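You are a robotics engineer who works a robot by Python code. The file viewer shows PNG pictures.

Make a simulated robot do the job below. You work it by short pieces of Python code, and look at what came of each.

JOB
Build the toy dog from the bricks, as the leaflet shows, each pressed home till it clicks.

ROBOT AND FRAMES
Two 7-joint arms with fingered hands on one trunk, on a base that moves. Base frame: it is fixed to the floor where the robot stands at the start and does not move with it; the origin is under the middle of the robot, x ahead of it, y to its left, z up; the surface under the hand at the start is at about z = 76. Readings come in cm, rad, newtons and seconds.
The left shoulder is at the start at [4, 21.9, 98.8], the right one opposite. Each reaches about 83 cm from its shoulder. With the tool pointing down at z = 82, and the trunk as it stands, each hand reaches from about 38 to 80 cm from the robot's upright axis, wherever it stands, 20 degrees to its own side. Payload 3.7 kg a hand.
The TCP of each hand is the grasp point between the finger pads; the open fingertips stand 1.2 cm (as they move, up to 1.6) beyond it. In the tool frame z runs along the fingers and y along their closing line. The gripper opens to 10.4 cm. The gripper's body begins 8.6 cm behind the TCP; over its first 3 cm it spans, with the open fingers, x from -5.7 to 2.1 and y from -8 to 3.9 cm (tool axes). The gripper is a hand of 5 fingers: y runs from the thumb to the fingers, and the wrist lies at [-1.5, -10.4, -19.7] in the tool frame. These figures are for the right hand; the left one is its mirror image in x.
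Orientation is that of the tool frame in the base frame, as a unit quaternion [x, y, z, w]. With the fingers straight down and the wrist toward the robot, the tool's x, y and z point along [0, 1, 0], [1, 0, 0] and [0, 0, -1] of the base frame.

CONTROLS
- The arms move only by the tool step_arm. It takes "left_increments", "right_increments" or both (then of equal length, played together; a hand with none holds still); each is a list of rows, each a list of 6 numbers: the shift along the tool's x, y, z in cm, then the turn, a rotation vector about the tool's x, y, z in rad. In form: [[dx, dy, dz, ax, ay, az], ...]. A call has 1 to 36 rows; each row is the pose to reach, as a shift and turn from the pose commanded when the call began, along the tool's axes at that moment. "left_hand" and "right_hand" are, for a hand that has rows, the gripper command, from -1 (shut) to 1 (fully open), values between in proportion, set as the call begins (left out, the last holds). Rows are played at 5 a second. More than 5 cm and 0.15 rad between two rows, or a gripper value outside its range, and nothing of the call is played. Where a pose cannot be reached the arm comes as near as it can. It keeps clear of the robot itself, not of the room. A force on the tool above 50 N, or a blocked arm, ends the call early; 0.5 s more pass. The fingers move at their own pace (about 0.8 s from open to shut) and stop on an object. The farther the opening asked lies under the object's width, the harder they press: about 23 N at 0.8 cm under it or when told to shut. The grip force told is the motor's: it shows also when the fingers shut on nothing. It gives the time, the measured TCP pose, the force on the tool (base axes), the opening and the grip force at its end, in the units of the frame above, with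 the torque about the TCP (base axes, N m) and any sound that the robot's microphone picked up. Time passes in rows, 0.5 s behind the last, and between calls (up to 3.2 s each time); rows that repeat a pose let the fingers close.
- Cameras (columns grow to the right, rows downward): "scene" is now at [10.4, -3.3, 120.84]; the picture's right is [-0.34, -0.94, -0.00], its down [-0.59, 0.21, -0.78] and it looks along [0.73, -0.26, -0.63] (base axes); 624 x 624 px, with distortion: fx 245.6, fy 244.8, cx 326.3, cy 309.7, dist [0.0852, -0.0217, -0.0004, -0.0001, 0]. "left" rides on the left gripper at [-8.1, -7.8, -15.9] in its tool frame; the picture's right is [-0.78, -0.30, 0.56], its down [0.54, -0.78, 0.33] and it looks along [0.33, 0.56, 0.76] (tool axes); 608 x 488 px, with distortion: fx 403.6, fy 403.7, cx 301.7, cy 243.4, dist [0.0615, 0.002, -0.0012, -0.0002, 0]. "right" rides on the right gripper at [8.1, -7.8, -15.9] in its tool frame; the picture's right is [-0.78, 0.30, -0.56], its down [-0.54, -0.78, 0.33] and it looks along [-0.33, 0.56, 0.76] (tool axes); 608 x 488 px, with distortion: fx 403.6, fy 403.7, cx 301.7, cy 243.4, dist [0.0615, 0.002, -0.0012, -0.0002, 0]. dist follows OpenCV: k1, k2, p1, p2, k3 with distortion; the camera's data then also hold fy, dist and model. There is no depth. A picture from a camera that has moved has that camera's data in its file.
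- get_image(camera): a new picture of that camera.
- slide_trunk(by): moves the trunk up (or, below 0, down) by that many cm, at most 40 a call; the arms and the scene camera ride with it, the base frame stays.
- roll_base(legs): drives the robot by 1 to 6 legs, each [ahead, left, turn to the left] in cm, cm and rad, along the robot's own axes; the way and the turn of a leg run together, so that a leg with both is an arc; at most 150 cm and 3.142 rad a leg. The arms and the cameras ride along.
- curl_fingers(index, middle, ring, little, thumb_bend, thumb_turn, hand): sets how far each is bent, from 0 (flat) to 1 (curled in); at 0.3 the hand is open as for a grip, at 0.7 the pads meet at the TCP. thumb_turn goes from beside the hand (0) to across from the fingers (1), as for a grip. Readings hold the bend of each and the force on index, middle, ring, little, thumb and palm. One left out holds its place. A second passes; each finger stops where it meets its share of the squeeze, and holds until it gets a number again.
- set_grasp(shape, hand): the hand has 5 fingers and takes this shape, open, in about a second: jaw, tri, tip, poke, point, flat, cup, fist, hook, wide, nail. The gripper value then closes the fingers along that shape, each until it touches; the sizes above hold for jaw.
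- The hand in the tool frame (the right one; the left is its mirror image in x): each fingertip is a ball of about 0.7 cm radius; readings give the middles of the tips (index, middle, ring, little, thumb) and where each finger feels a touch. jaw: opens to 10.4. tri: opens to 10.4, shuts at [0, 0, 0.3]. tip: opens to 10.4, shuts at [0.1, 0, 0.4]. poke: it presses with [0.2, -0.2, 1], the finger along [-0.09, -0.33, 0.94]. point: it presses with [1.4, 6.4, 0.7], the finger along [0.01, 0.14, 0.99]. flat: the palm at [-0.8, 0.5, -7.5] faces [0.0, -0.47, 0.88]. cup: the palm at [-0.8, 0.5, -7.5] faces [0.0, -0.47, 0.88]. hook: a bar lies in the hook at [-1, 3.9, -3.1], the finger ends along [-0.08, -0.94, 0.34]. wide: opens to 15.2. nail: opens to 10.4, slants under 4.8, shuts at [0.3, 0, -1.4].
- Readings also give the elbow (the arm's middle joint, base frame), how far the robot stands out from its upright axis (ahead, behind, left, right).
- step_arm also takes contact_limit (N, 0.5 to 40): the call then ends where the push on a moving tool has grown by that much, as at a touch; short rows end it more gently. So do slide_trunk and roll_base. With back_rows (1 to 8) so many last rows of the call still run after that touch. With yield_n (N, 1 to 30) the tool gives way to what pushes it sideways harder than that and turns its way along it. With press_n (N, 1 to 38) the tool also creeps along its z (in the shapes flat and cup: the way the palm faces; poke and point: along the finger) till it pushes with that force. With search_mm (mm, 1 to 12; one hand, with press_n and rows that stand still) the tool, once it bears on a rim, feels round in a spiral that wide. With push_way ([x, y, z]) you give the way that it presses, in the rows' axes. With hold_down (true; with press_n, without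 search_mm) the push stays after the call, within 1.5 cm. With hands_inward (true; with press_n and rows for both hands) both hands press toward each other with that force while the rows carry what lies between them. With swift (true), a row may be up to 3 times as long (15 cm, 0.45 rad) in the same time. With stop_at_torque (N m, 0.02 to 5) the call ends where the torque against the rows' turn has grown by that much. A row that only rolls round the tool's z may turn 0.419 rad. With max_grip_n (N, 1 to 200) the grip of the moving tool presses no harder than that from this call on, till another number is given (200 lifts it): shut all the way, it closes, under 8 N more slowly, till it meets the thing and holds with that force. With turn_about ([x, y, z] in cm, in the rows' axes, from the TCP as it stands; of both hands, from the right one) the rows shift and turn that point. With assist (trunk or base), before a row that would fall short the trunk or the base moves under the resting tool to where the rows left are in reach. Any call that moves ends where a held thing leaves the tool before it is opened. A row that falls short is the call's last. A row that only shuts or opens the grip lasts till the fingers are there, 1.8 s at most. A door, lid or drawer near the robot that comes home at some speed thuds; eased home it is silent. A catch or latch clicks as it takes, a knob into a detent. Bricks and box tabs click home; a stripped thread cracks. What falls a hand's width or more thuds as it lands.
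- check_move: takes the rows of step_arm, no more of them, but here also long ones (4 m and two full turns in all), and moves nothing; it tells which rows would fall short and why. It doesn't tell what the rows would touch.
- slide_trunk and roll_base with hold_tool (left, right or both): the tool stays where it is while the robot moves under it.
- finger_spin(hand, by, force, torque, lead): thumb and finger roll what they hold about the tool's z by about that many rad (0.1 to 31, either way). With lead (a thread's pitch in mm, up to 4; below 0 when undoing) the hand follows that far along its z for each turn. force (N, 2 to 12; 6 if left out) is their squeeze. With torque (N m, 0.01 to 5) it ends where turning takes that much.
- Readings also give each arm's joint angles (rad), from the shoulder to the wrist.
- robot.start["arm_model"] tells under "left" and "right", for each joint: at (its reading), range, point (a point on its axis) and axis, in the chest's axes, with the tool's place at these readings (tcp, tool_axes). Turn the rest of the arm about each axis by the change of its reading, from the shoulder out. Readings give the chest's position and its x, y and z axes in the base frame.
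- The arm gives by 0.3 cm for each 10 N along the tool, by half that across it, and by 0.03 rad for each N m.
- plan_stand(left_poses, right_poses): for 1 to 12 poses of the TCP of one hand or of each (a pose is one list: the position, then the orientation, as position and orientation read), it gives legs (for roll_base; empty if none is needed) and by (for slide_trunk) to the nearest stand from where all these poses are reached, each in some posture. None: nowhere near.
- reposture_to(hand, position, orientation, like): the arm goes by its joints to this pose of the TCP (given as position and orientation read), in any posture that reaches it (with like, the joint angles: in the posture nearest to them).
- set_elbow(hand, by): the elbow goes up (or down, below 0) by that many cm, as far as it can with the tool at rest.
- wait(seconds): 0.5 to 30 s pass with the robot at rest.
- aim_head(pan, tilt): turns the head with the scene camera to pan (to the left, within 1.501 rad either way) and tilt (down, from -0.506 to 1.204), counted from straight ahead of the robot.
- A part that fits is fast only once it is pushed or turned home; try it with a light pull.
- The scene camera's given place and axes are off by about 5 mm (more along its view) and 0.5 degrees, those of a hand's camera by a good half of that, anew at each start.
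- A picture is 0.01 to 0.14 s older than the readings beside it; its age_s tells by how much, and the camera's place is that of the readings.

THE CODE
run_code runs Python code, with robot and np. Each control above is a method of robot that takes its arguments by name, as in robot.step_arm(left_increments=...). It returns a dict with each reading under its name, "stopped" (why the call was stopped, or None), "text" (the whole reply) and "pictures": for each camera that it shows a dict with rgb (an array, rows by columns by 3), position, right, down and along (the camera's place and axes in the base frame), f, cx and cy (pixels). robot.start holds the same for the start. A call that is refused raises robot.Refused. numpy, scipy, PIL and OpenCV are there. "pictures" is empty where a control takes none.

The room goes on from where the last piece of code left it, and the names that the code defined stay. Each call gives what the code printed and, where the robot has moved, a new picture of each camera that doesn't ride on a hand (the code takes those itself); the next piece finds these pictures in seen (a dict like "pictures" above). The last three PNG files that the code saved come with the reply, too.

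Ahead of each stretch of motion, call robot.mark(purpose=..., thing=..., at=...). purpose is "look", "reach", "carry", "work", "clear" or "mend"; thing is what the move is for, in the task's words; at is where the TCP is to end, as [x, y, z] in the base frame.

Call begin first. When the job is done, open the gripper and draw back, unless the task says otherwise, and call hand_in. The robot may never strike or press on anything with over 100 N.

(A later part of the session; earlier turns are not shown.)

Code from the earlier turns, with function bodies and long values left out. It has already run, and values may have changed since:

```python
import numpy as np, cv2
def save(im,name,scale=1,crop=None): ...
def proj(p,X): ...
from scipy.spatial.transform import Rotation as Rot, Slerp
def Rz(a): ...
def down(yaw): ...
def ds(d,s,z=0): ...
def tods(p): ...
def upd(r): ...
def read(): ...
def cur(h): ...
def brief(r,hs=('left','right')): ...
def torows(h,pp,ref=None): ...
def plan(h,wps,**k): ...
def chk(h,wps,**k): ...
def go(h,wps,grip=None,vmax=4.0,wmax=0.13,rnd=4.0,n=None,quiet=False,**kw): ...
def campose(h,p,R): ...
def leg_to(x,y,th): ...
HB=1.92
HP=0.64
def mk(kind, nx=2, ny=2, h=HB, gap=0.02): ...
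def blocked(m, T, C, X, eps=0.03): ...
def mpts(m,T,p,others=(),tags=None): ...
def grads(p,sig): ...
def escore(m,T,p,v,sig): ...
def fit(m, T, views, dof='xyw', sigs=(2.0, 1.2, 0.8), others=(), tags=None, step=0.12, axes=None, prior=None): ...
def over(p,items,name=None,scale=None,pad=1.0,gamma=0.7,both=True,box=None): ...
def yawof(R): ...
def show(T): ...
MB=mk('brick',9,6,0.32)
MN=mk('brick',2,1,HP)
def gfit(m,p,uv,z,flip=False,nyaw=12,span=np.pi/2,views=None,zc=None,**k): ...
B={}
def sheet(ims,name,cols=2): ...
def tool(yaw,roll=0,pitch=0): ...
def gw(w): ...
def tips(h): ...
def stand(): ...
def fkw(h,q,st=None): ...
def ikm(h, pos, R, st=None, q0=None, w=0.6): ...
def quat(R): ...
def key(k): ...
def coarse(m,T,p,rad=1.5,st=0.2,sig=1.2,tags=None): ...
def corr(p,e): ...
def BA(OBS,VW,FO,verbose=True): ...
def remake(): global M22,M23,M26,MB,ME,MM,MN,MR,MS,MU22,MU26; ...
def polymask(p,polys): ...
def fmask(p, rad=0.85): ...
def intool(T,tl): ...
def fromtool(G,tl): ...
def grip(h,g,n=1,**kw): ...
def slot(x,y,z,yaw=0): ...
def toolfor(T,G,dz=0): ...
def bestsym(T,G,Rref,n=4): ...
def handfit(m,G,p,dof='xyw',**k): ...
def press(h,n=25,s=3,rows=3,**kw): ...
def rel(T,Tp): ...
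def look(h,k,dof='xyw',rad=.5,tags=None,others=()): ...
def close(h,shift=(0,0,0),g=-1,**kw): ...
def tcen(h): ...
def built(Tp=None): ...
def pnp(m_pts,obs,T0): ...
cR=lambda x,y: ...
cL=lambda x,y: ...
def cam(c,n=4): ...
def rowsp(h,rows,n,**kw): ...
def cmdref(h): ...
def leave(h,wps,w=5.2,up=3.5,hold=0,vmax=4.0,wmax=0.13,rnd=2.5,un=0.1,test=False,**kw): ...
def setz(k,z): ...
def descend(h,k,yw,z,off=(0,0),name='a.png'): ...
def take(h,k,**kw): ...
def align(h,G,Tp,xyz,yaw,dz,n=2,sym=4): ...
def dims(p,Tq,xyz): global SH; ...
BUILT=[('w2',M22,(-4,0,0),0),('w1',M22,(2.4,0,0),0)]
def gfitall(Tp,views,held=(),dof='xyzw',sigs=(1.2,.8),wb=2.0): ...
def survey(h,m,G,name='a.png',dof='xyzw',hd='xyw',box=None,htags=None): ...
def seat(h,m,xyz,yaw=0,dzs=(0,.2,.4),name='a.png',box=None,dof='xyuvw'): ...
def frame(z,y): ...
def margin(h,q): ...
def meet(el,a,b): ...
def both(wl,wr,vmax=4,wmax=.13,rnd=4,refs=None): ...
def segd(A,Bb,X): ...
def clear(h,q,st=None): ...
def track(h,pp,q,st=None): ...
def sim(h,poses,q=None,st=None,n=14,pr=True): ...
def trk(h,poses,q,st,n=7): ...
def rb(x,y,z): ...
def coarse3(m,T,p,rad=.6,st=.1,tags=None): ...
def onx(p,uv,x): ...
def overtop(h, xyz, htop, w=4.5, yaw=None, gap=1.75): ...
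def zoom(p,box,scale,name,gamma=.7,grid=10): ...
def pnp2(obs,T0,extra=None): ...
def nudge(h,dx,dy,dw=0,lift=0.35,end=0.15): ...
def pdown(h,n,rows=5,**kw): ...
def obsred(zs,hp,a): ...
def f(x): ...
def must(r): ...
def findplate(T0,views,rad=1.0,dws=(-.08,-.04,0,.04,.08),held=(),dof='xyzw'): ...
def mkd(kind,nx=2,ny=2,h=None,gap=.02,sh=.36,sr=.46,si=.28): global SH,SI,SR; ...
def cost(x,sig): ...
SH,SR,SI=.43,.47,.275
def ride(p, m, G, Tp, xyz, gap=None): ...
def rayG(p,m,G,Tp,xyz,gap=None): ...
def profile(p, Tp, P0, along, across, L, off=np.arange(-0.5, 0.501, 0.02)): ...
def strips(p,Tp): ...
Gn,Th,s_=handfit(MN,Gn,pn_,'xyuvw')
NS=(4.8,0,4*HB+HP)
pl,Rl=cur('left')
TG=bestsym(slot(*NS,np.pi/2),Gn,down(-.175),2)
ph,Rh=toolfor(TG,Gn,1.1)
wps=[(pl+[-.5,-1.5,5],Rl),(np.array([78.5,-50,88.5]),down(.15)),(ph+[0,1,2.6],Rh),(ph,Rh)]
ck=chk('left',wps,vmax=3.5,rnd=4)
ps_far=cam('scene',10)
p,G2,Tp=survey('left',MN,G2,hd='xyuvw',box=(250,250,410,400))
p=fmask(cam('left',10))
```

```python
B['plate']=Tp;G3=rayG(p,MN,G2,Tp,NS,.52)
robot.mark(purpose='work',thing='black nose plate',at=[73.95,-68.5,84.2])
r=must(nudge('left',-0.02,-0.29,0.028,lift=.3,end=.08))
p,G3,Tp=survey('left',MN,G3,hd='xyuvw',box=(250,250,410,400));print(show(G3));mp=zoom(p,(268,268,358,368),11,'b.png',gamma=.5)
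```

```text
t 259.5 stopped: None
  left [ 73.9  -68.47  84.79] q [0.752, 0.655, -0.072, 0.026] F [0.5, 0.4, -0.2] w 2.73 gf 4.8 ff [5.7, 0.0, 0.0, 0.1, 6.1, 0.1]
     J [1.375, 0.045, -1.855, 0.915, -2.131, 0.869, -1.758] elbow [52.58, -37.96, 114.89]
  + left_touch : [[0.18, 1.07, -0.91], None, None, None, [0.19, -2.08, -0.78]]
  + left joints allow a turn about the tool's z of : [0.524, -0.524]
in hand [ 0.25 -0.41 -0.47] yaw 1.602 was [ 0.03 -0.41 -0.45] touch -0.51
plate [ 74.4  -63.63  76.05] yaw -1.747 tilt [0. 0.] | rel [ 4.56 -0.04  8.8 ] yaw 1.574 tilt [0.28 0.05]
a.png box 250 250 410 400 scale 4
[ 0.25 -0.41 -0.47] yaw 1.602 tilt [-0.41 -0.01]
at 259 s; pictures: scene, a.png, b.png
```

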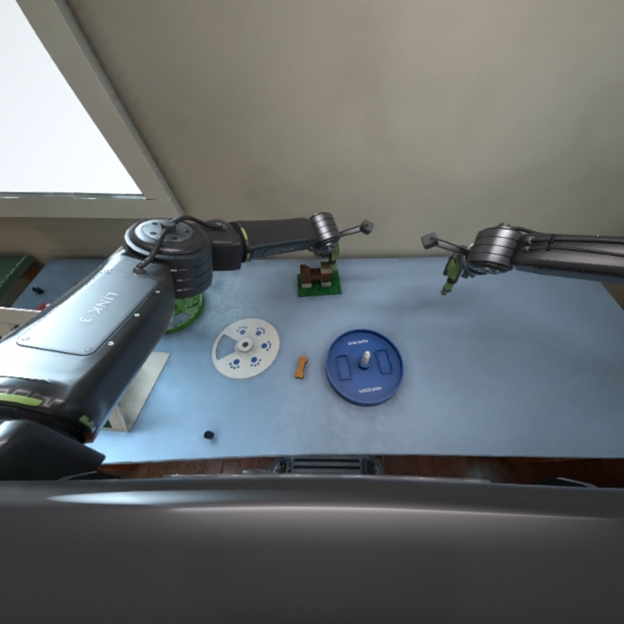

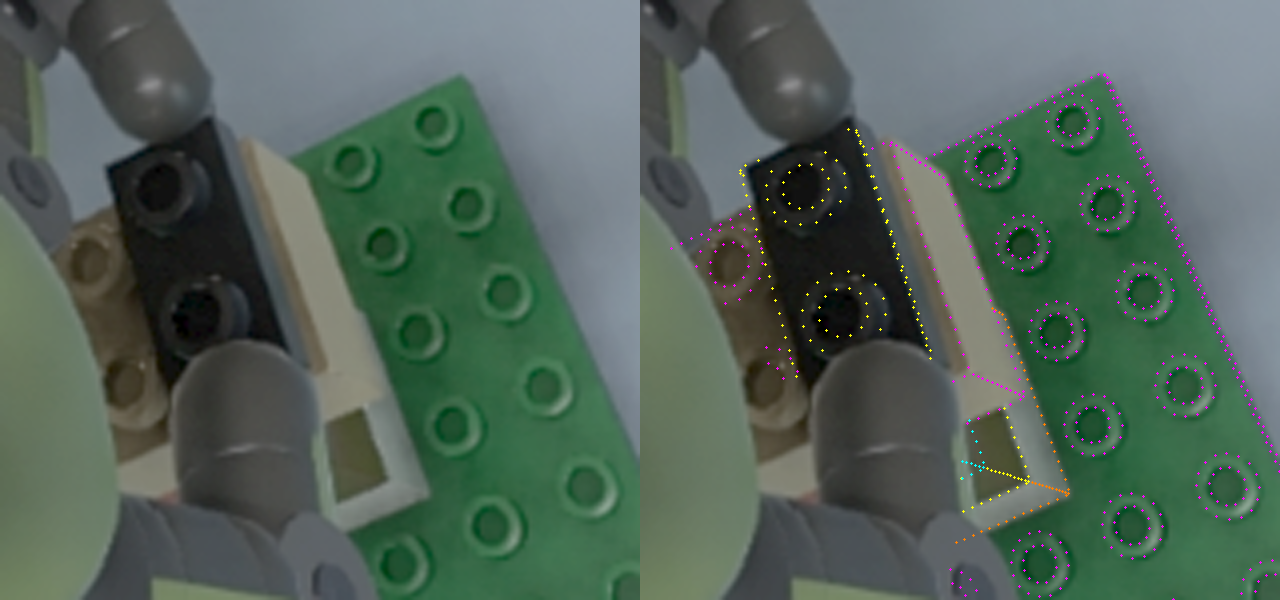

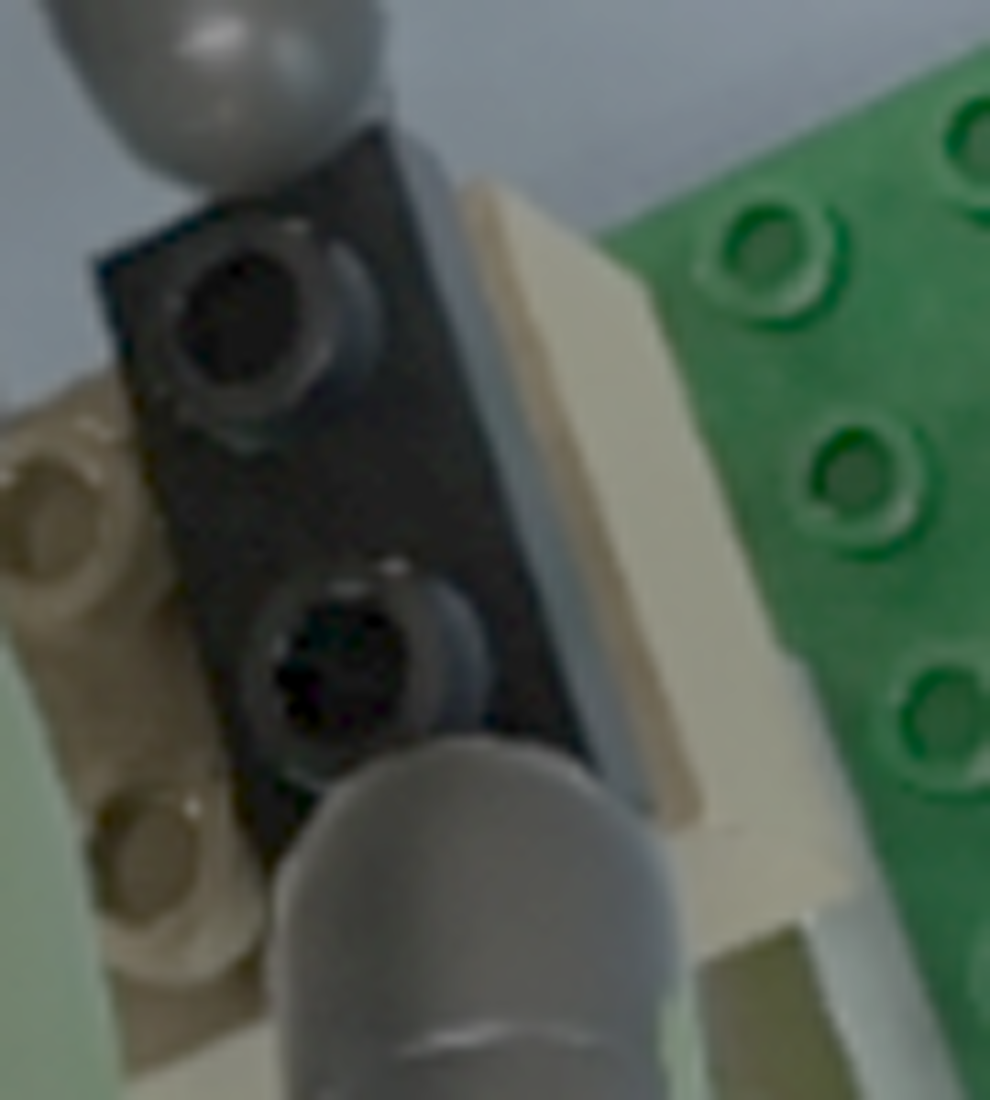

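```python
Gk=(np.array([.03,-.41,-.45]),G2[1]);Gk,Th,s_=handfit(MN,Gk,p,'xyw');print(show(rel(Th,Tp)))
B['plate']=Tp
r=must(pdown('left',5,rows=5));p,G3,Tp=survey('left',MN,Gk,hd='xyw',box=(250,250,410,400));print(show(G3),tips('left'));mp=zoom(p,(268,268,358,368),11,'b.png',gamma=.5)
```

```text
[ 4.76 -0.04  8.8 ] yaw 1.569 tilt [0.03 0.04]
t 260.7 stopped: None
  left [ 74.15 -68.46  84.66] q [0.752, 0.655, -0.072, 0.026] F [0.8, -0.4, 3.2] w 2.81 gf 4.9 ff [6.8, 0.0, 0.0, 0.0, 6.3, 0.0]
     J [1.368, 0.04, -1.855, 0.899, -2.131, 0.86, -1.763] elbow [52.45, -38.16, 114.49]
  + left_mean force : [-0.22, 0.08, 2.57]
  + left_touch : [[0.08, 1.2, -0.97], None, None, None, [0.1, -2.07, -1.01]]
  + right_mean force : [-0.01, -0.03, -0.32]
  + left joints allow a turn about the tool's z of : [0.524, -0.524]
in hand [ 0.05 -0.41 -0.45] yaw 1.584 was [ 0.05 -0.42 -0.45] touch -0.43
plate [ 74.61 -63.57  76.23] yaw -1.747 tilt [0. 0.] | rel [4.8  0.02 8.49] yaw 1.594 tilt [0.03 0.04]
a.png box 250 250 410 400 scale 4
[ 0.05 -0.41 -0.45] yaw 1.584 tilt [-0.17 -0.01] [[-0.31  1.6  -1.58]
 [ 0.85 -0.29 -5.74]
 [ 2.52 -0.5  -6.36]
 [ 3.62 -0.55 -6.86]
 [-0.12 -2.58 -1.49]]
at 261 s; pictures: scene, a.png, b.png
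```

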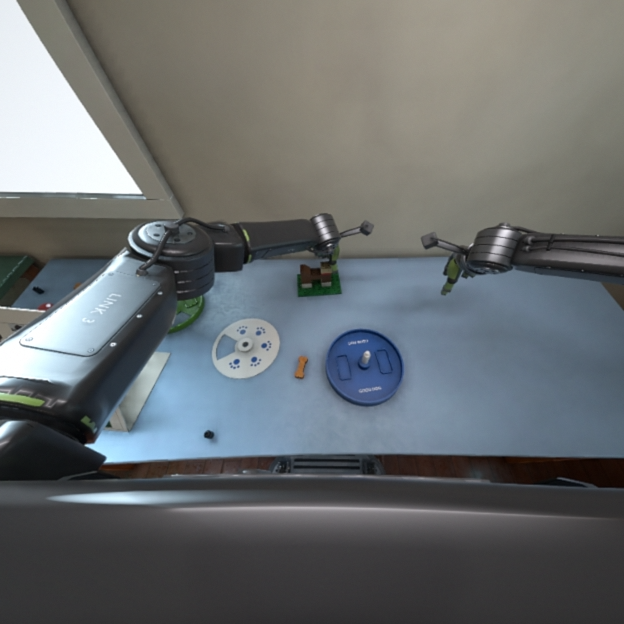

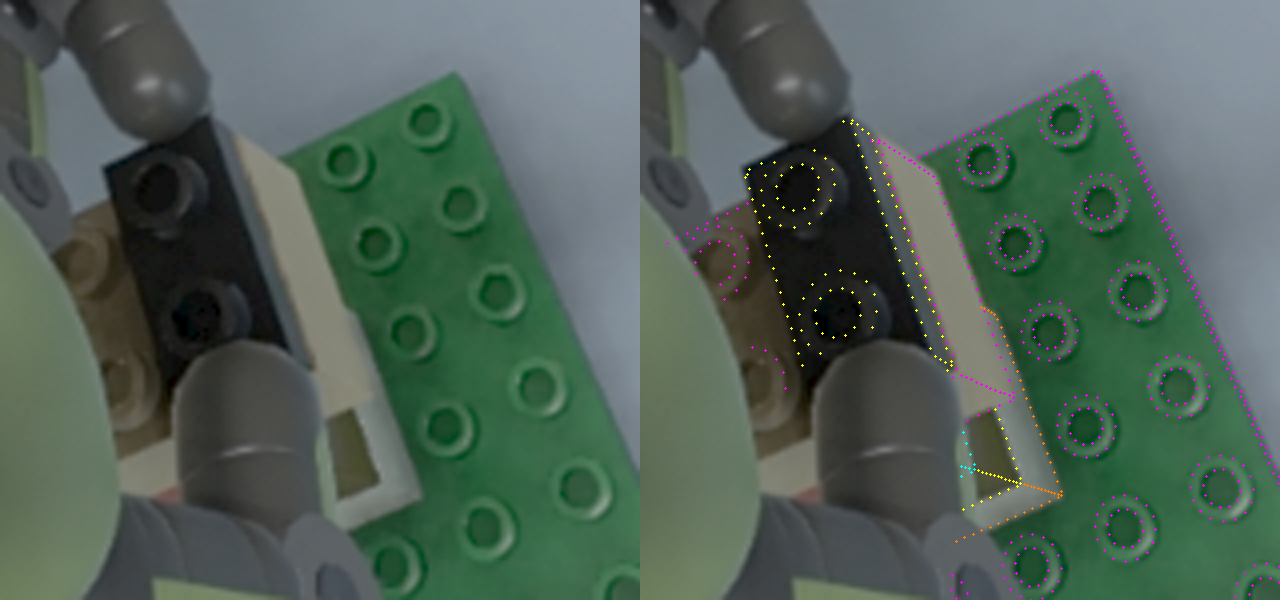

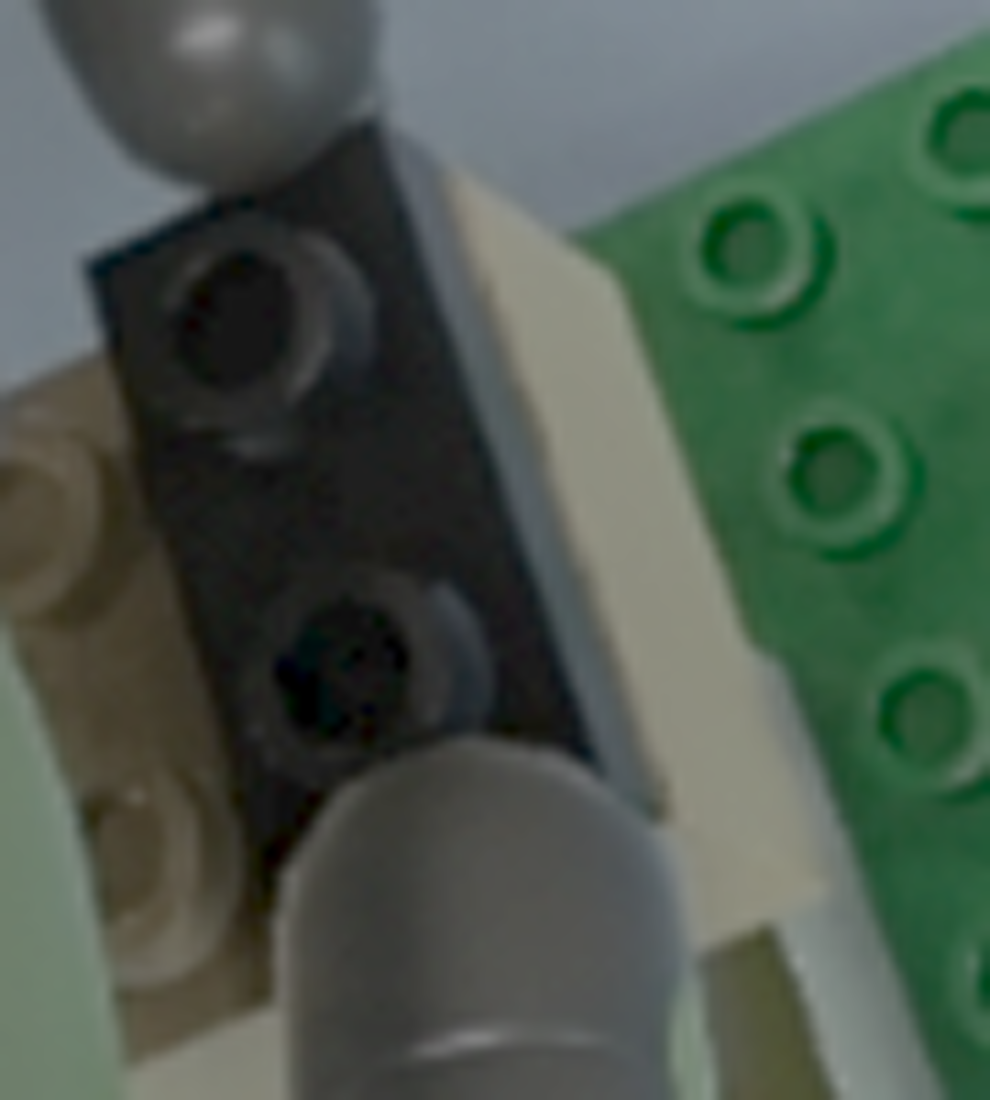

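```python
B['plate']=Tp
r=pdown('left',16,rows=8,max_grip_n=15,left_hand=-1);p=fmask(cam('left',6));mp=zoom(p,(258,258,368,378),9,'b.png',gamma=.5);print(tips('left'))
```

```text
t 262.5 stopped: None
  left [ 73.95 -68.66  84.28] q [0.753, 0.653, -0.073, 0.03] F [-3.1, -0.7, 16.0] w 2.53 gf 14.7 ff [18.8, 0.0, 0.0, 0.1, 25.1, 0.0]
     J [1.36, 0.028, -1.855, 0.874, -2.128, 0.846, -1.775] elbow [51.98, -38.75, 114.39]
  + left_mean force : [-3.24, 0.87, 13.3]
  + left_touch : [[0.18, 1.32, -0.84], None, None, None, [0.15, -1.92, -0.87]]
  + right_mean force : [-0.08, -0.13, 0.07]
  + left joints allow a turn about the tool's z of : [0.524, -0.524]
  + heard : click, pop, pop
[[-0.17  1.79 -1.37]
 [ 0.9  -0.22 -5.84]
 [ 2.54 -0.47 -6.49]
 [ 3.65 -0.59 -6.97]
 [-0.17 -2.3  -1.39]]
at 263 s; pictures: scene, b.png
```

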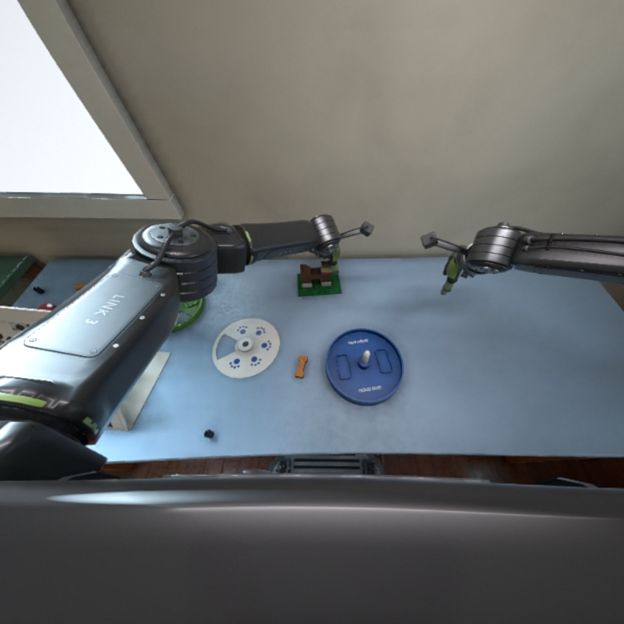

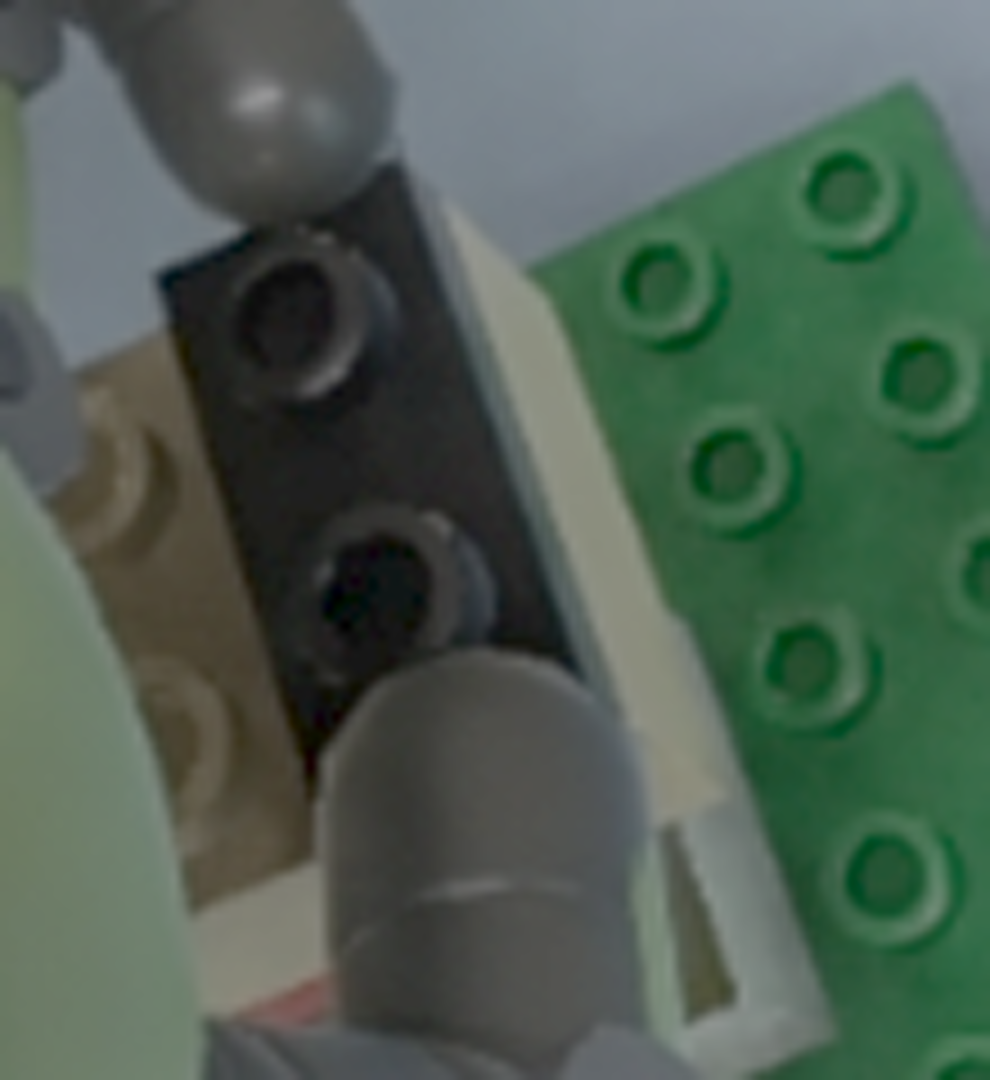

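```python
ps=cam('scene',12);i1=over(ps,[(MB,B['plate'])]+built(),scale=12,box=(290,248,352,302));save(i1,'a.png')
p=fmask(cam('left',10));over(p,[(MB,Tp)]+built(Tp),'b.png',scale=3,box=(150,200,460,488),gamma=.5)
pr2=cam('right',10);save(pr2['rgb'],'c.png',2);print(proj(pr2,slot(0,0,4)[0]))
```

```text
b.png box 150 200 460 488 scale 3
[[-1696.07  -282.01]]
at 263 s; pictures: a.png, b.png, c.png
```

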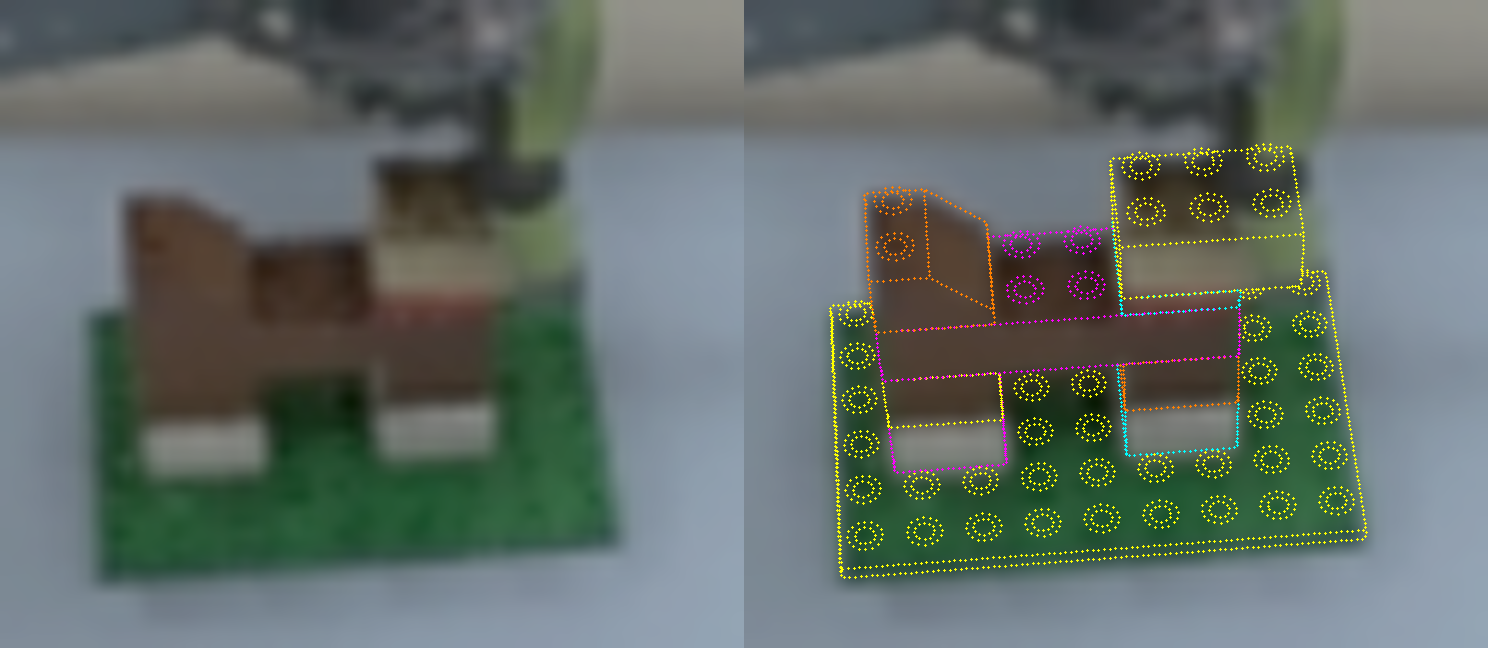

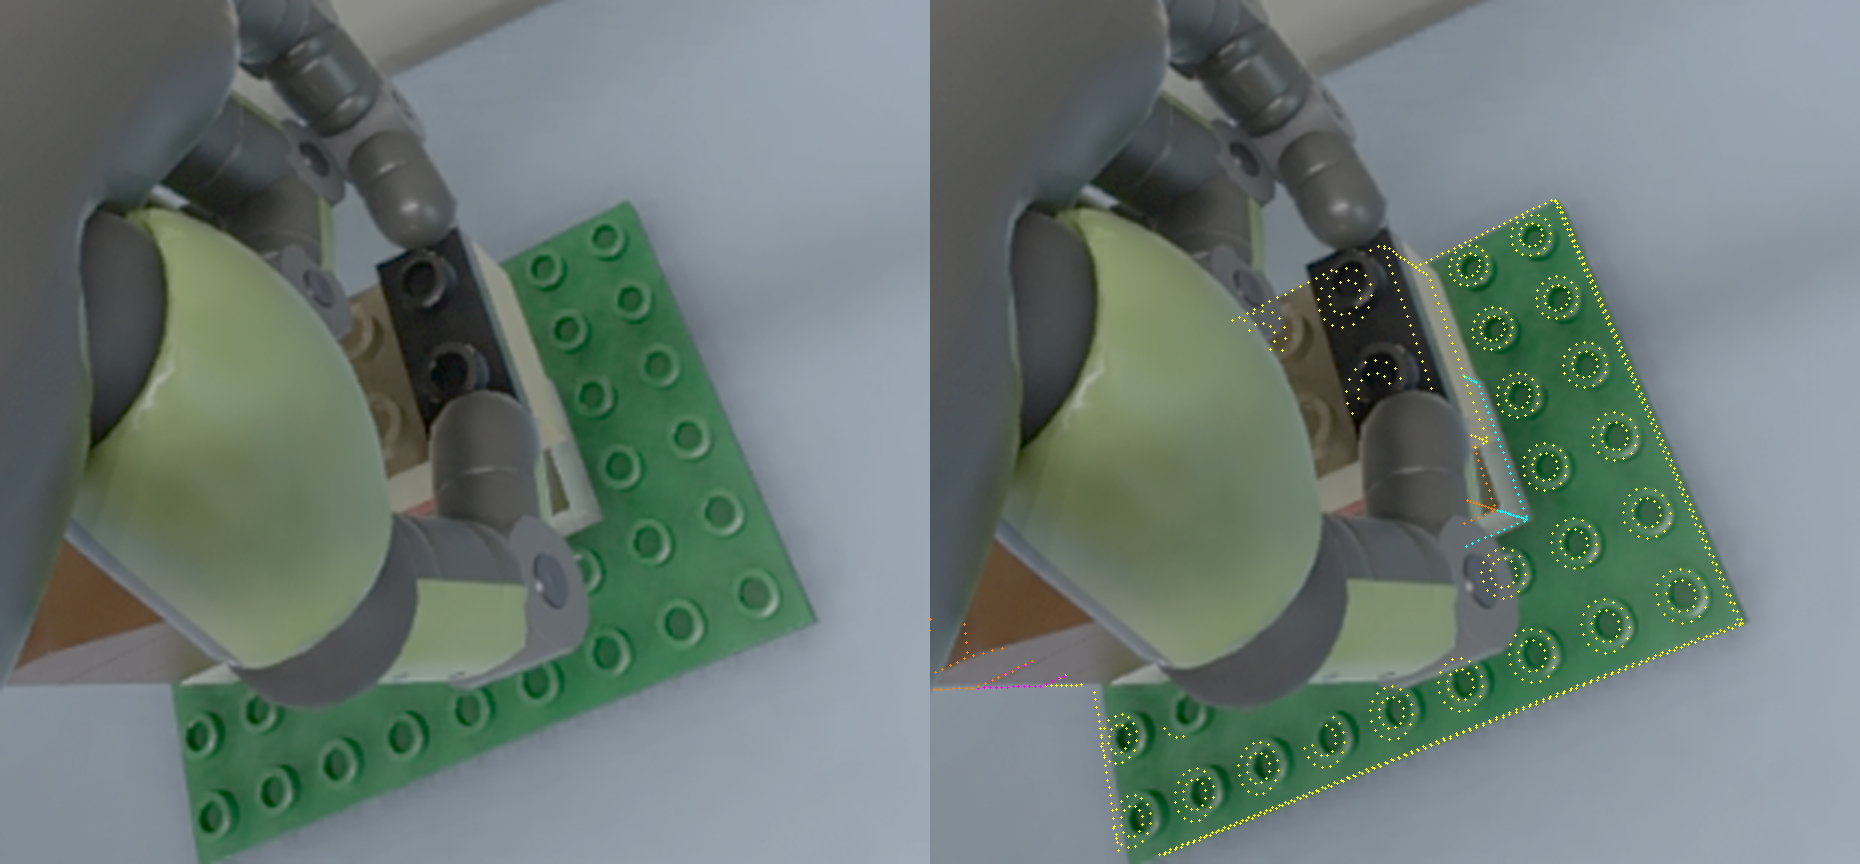

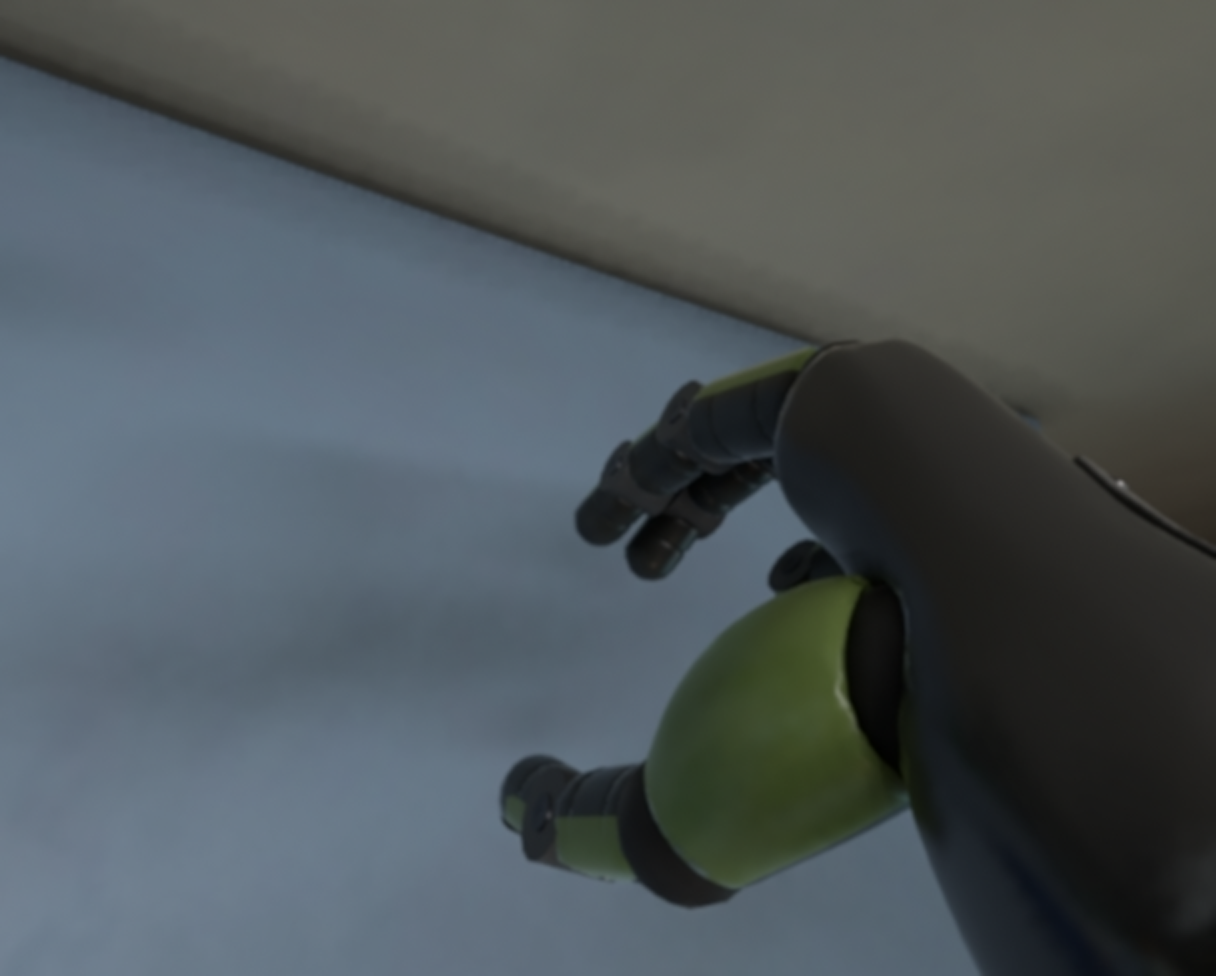

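```python
BUILT.append(('nose',MN,NS,np.pi/2));B['plate']=(np.array([74.5,-63.6,76.1]),Rz(-1.746))
p0,R0=cur('left');Rl=down(-.175);tg=slot(2.4,0,4*HB+HP+SH)[0]+[0,0,.35]-Rl@[-.35,0,0];ref=cmdref('left')
robot.mark(purpose='mend',thing='tan 2x3 brick and red plate',at=list(tg-[0,0,1.1]))
up=np.r_[p0[:2],tg[2]+.2];Rm=Slerp([0,1],Rot.from_matrix([R0,Rl]))(.5).as_matrix()
pp=[(p0+[0,0,.05],R0),(p0+[0,0,.15],R0),(p0+[0,0,.2],R0),(p0+[0,0,.6],R0),((p0+up)/2+[0,0,.4],Rm),(up,Rl)]
r=upd(robot.step_arm(left_increments=torows('left',pp,ref),left_hand=gw(4.2),max_grip_n=200));brief(r,['left']);must(r)
p=fmask(cam('left',8));Tp=findplate(B['plate'],[p],rad=.4,dws=(0,));print(show(Tp));over(p,[(MB,Tp)]+built(Tp),'b.png',scale=4,box=(215,235,440,440),gamma=.5)
ps=cam('scene',12);over(ps,[(MB,B['plate'])]+built(),'a.png',scale=12,box=(290,248,352,302))
```

```text
t 264.2 stopped: None
  left [ 74.   -68.46  86.08] q [0.764, 0.645, 0.0, -0.005] F [-0.1, -0.2, -0.5] w 4.23 gf 0.0 ff [0.0, 0.0, 0.1, 0.0, 0.0, 0.0]
     J [1.414, -0.023, -1.904, 0.892, -2.157, 0.972, -1.789] elbow [52.06, -40.14, 116.26]
  + left joints allow a turn about the tool's z of : [0.698, -0.524]
[ 74.71 -63.37  76.23] yaw -1.745 tilt [0. 0.]
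b.png box 215 235 440 440 scale 4
a.png box 290 248 352 302 scale 12
at 264 s; pictures: scene, b.png, a.png
```

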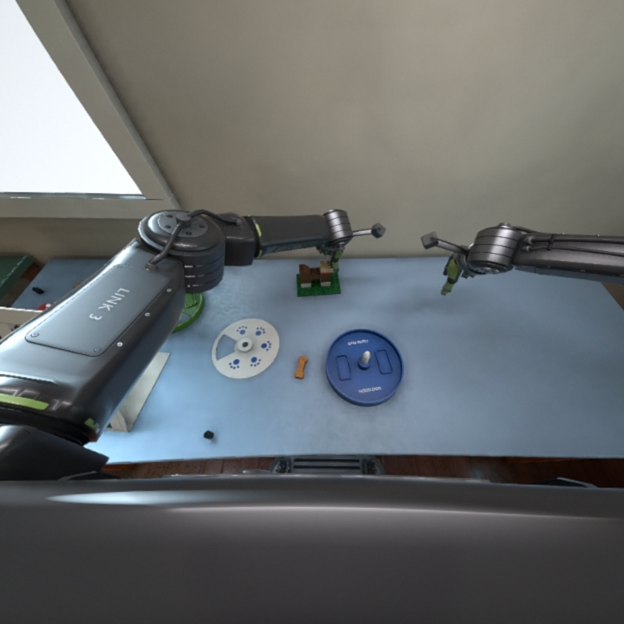

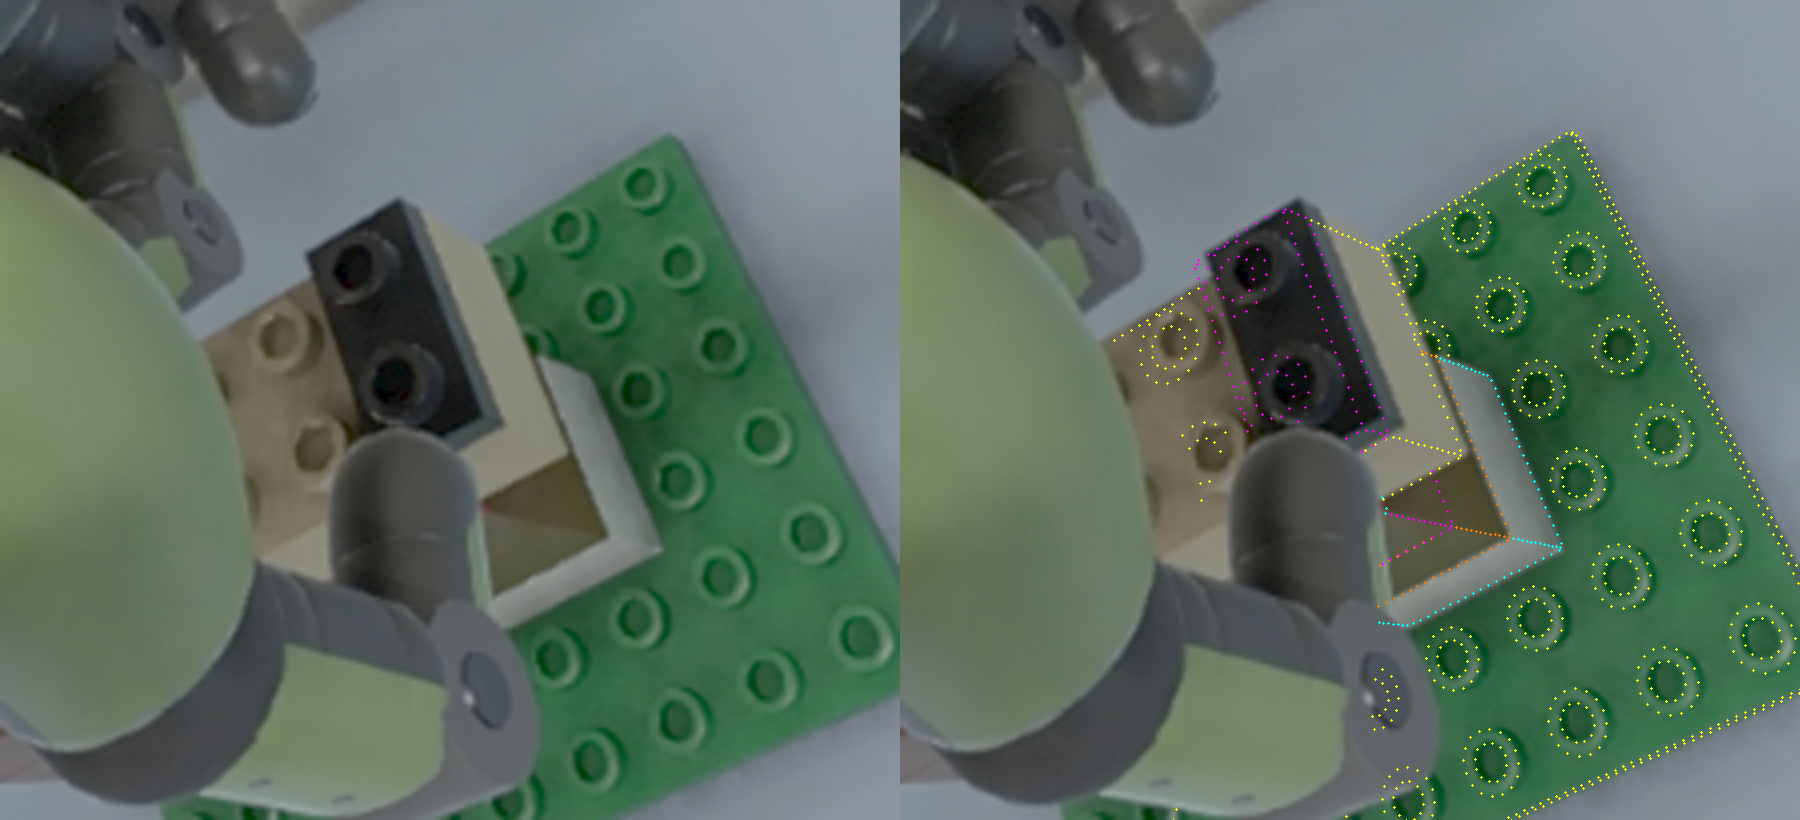

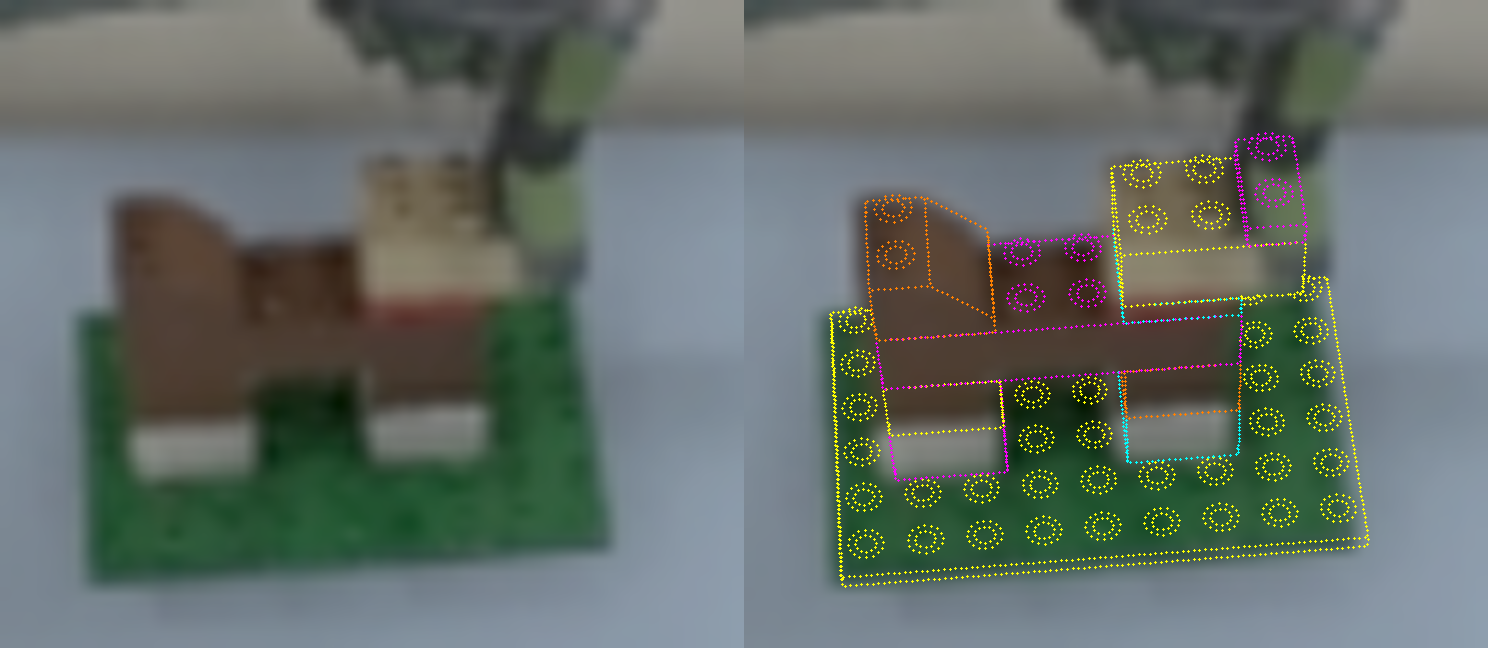

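```python
B['plate']=Tp;tg=slot(2.35,-.1,4*HB+HP+SH)[0]-Rl@[-.35,0,0];tg[2]=85.35;p0,R0=cur('left')
pp=[((p0+tg)/2+[0,0,.35],Rl),(tg+[0,0,.35],Rl),(tg+[0,0,.15],Rl),(tg,Rl),(tg,Rl)]
r=upd(robot.step_arm(left_increments=torows('left',pp),left_hand=-1));brief(r,['left']);must(r)
p=fmask(cam('left',8));Tp=findplate(B['plate'],[p],rad=.4,dws=(0,));print(show(Tp));over(p,[(MB,Tp)]+built(Tp),'b.png',scale=4,box=(215,235,440,440),gamma=.5)
tp=cur('left');print(tips('left'),[rel((tp[0]+tp[1]@tips('left')[i],np.eye(3)),Tp)[0] for i in(0,4)])
```

```text
t 265.7 stopped: None
  left [ 74.32 -65.2   85.15] q [0.764, 0.645, -0.003, 0.0] F [-0.6, 0.5, -0.2] w 0.87 gf 0.0 ff [0.1, 0.0, 0.0, 0.1, 0.1, 0.1]
     J [1.421, 0.086, -1.925, 1.019, -2.203, 0.949, -1.731] elbow [53.04, -36.54, 116.12]
  + left joints allow a turn about the tool's z of : [0.698, -0.698]
[ 74.58 -63.32  76.15] yaw -1.742 tilt [0. 0.]
b.png box 215 235 440 440 scale 4
[[-0.37  0.78 -1.31]
 [ 0.84 -0.36 -4.71]
 [ 2.49 -0.76 -5.55]
 [ 3.53 -0.79 -6.17]
 [-0.29 -1.44 -1.5 ]] [array([2.26, 0.85, 9.91]), array([ 2.19, -1.37, 10.11])]
at 266 s; pictures: scene, b.png
```

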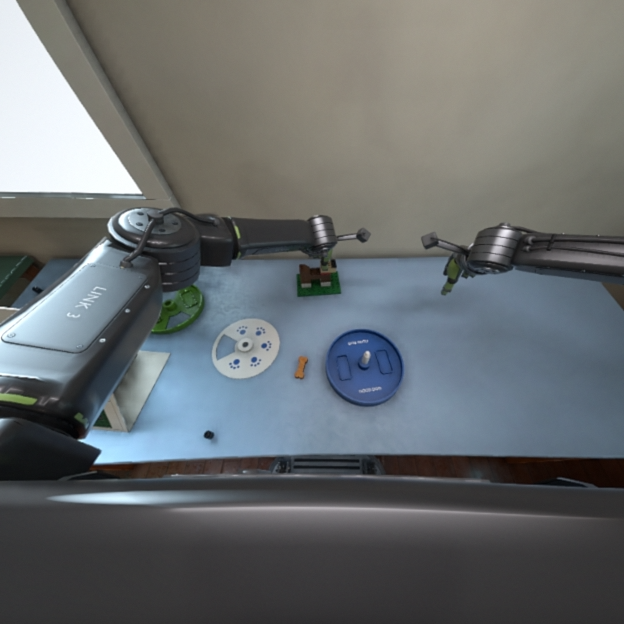

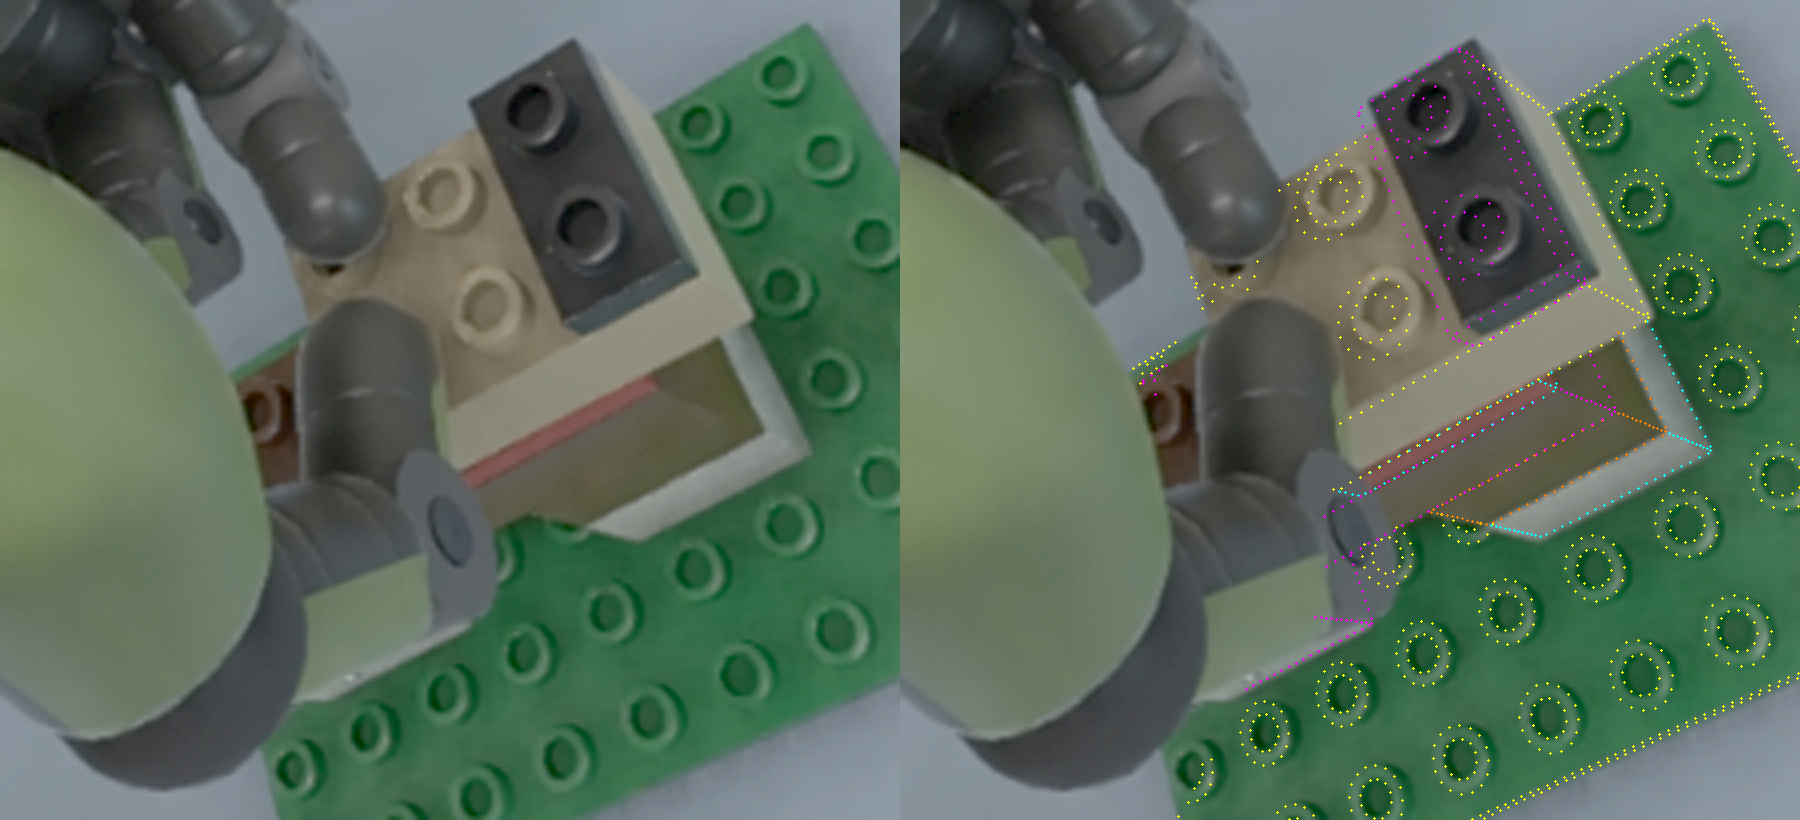

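```python
B['plate']=Tp;p0,R0=cur('left');d=R0.T@(Tp[1]@[0.08,-0.25,0]+[0,0,-0.4])
r=rowsp('left',[list(d)+[0,0,0]]*10,31,push_way=[0,0,1])
p=fmask(cam('left',8));Tp=findplate(B['plate'],[p],rad=.4,dws=(0,));print(show(Tp));over(p,[(MB,Tp)]+built(Tp),'b.png',scale=4,box=(215,215,440,440),gamma=.5)
tp=cur('left');print(tips('left'),[rel((tp[0]+tp[1]@tips('left')[i],np.eye(3)),Tp)[0] for i in(0,4)])
```

```text
t 268.3 stopped: None
  left [ 74.12 -65.35  84.39] q [0.764, 0.645, -0.002, 0.005] F [-4.4, 3.8, 31.0] w 0.25 gf 23.1 ff [0.0, 0.0, 0.0, 0.1, 59.0, 0.0]
     J [1.393, 0.065, -1.93, 0.97, -2.215, 0.923, -1.733] elbow [52.7, -37.52, 115.45]
  + left_mean force : [-3.94, 4.85, 26.44]
  + left_touch : [None, None, None, None, [-0.09, -0.6, -1.05]]
  + right_mean force : [0.03, -0.02, -0.04]
  + left joints allow a turn about the tool's z of : [0.524, -0.698]
  + heard : click, click
[ 74.57 -63.44  76.25] yaw -1.743 tilt [0. 0.]
b.png box 215 215 440 440 scale 4
[[-0.46  0.3  -1.69]
 [ 0.76 -0.29 -5.83]
 [ 2.52 -0.64 -6.48]
 [ 3.66 -0.69 -6.91]
 [-0.15 -0.73 -1.81]] [array([2.4 , 0.18, 9.43]), array([ 2.09, -0.85,  9.55])]
at 268 s; pictures: scene, b.png
```

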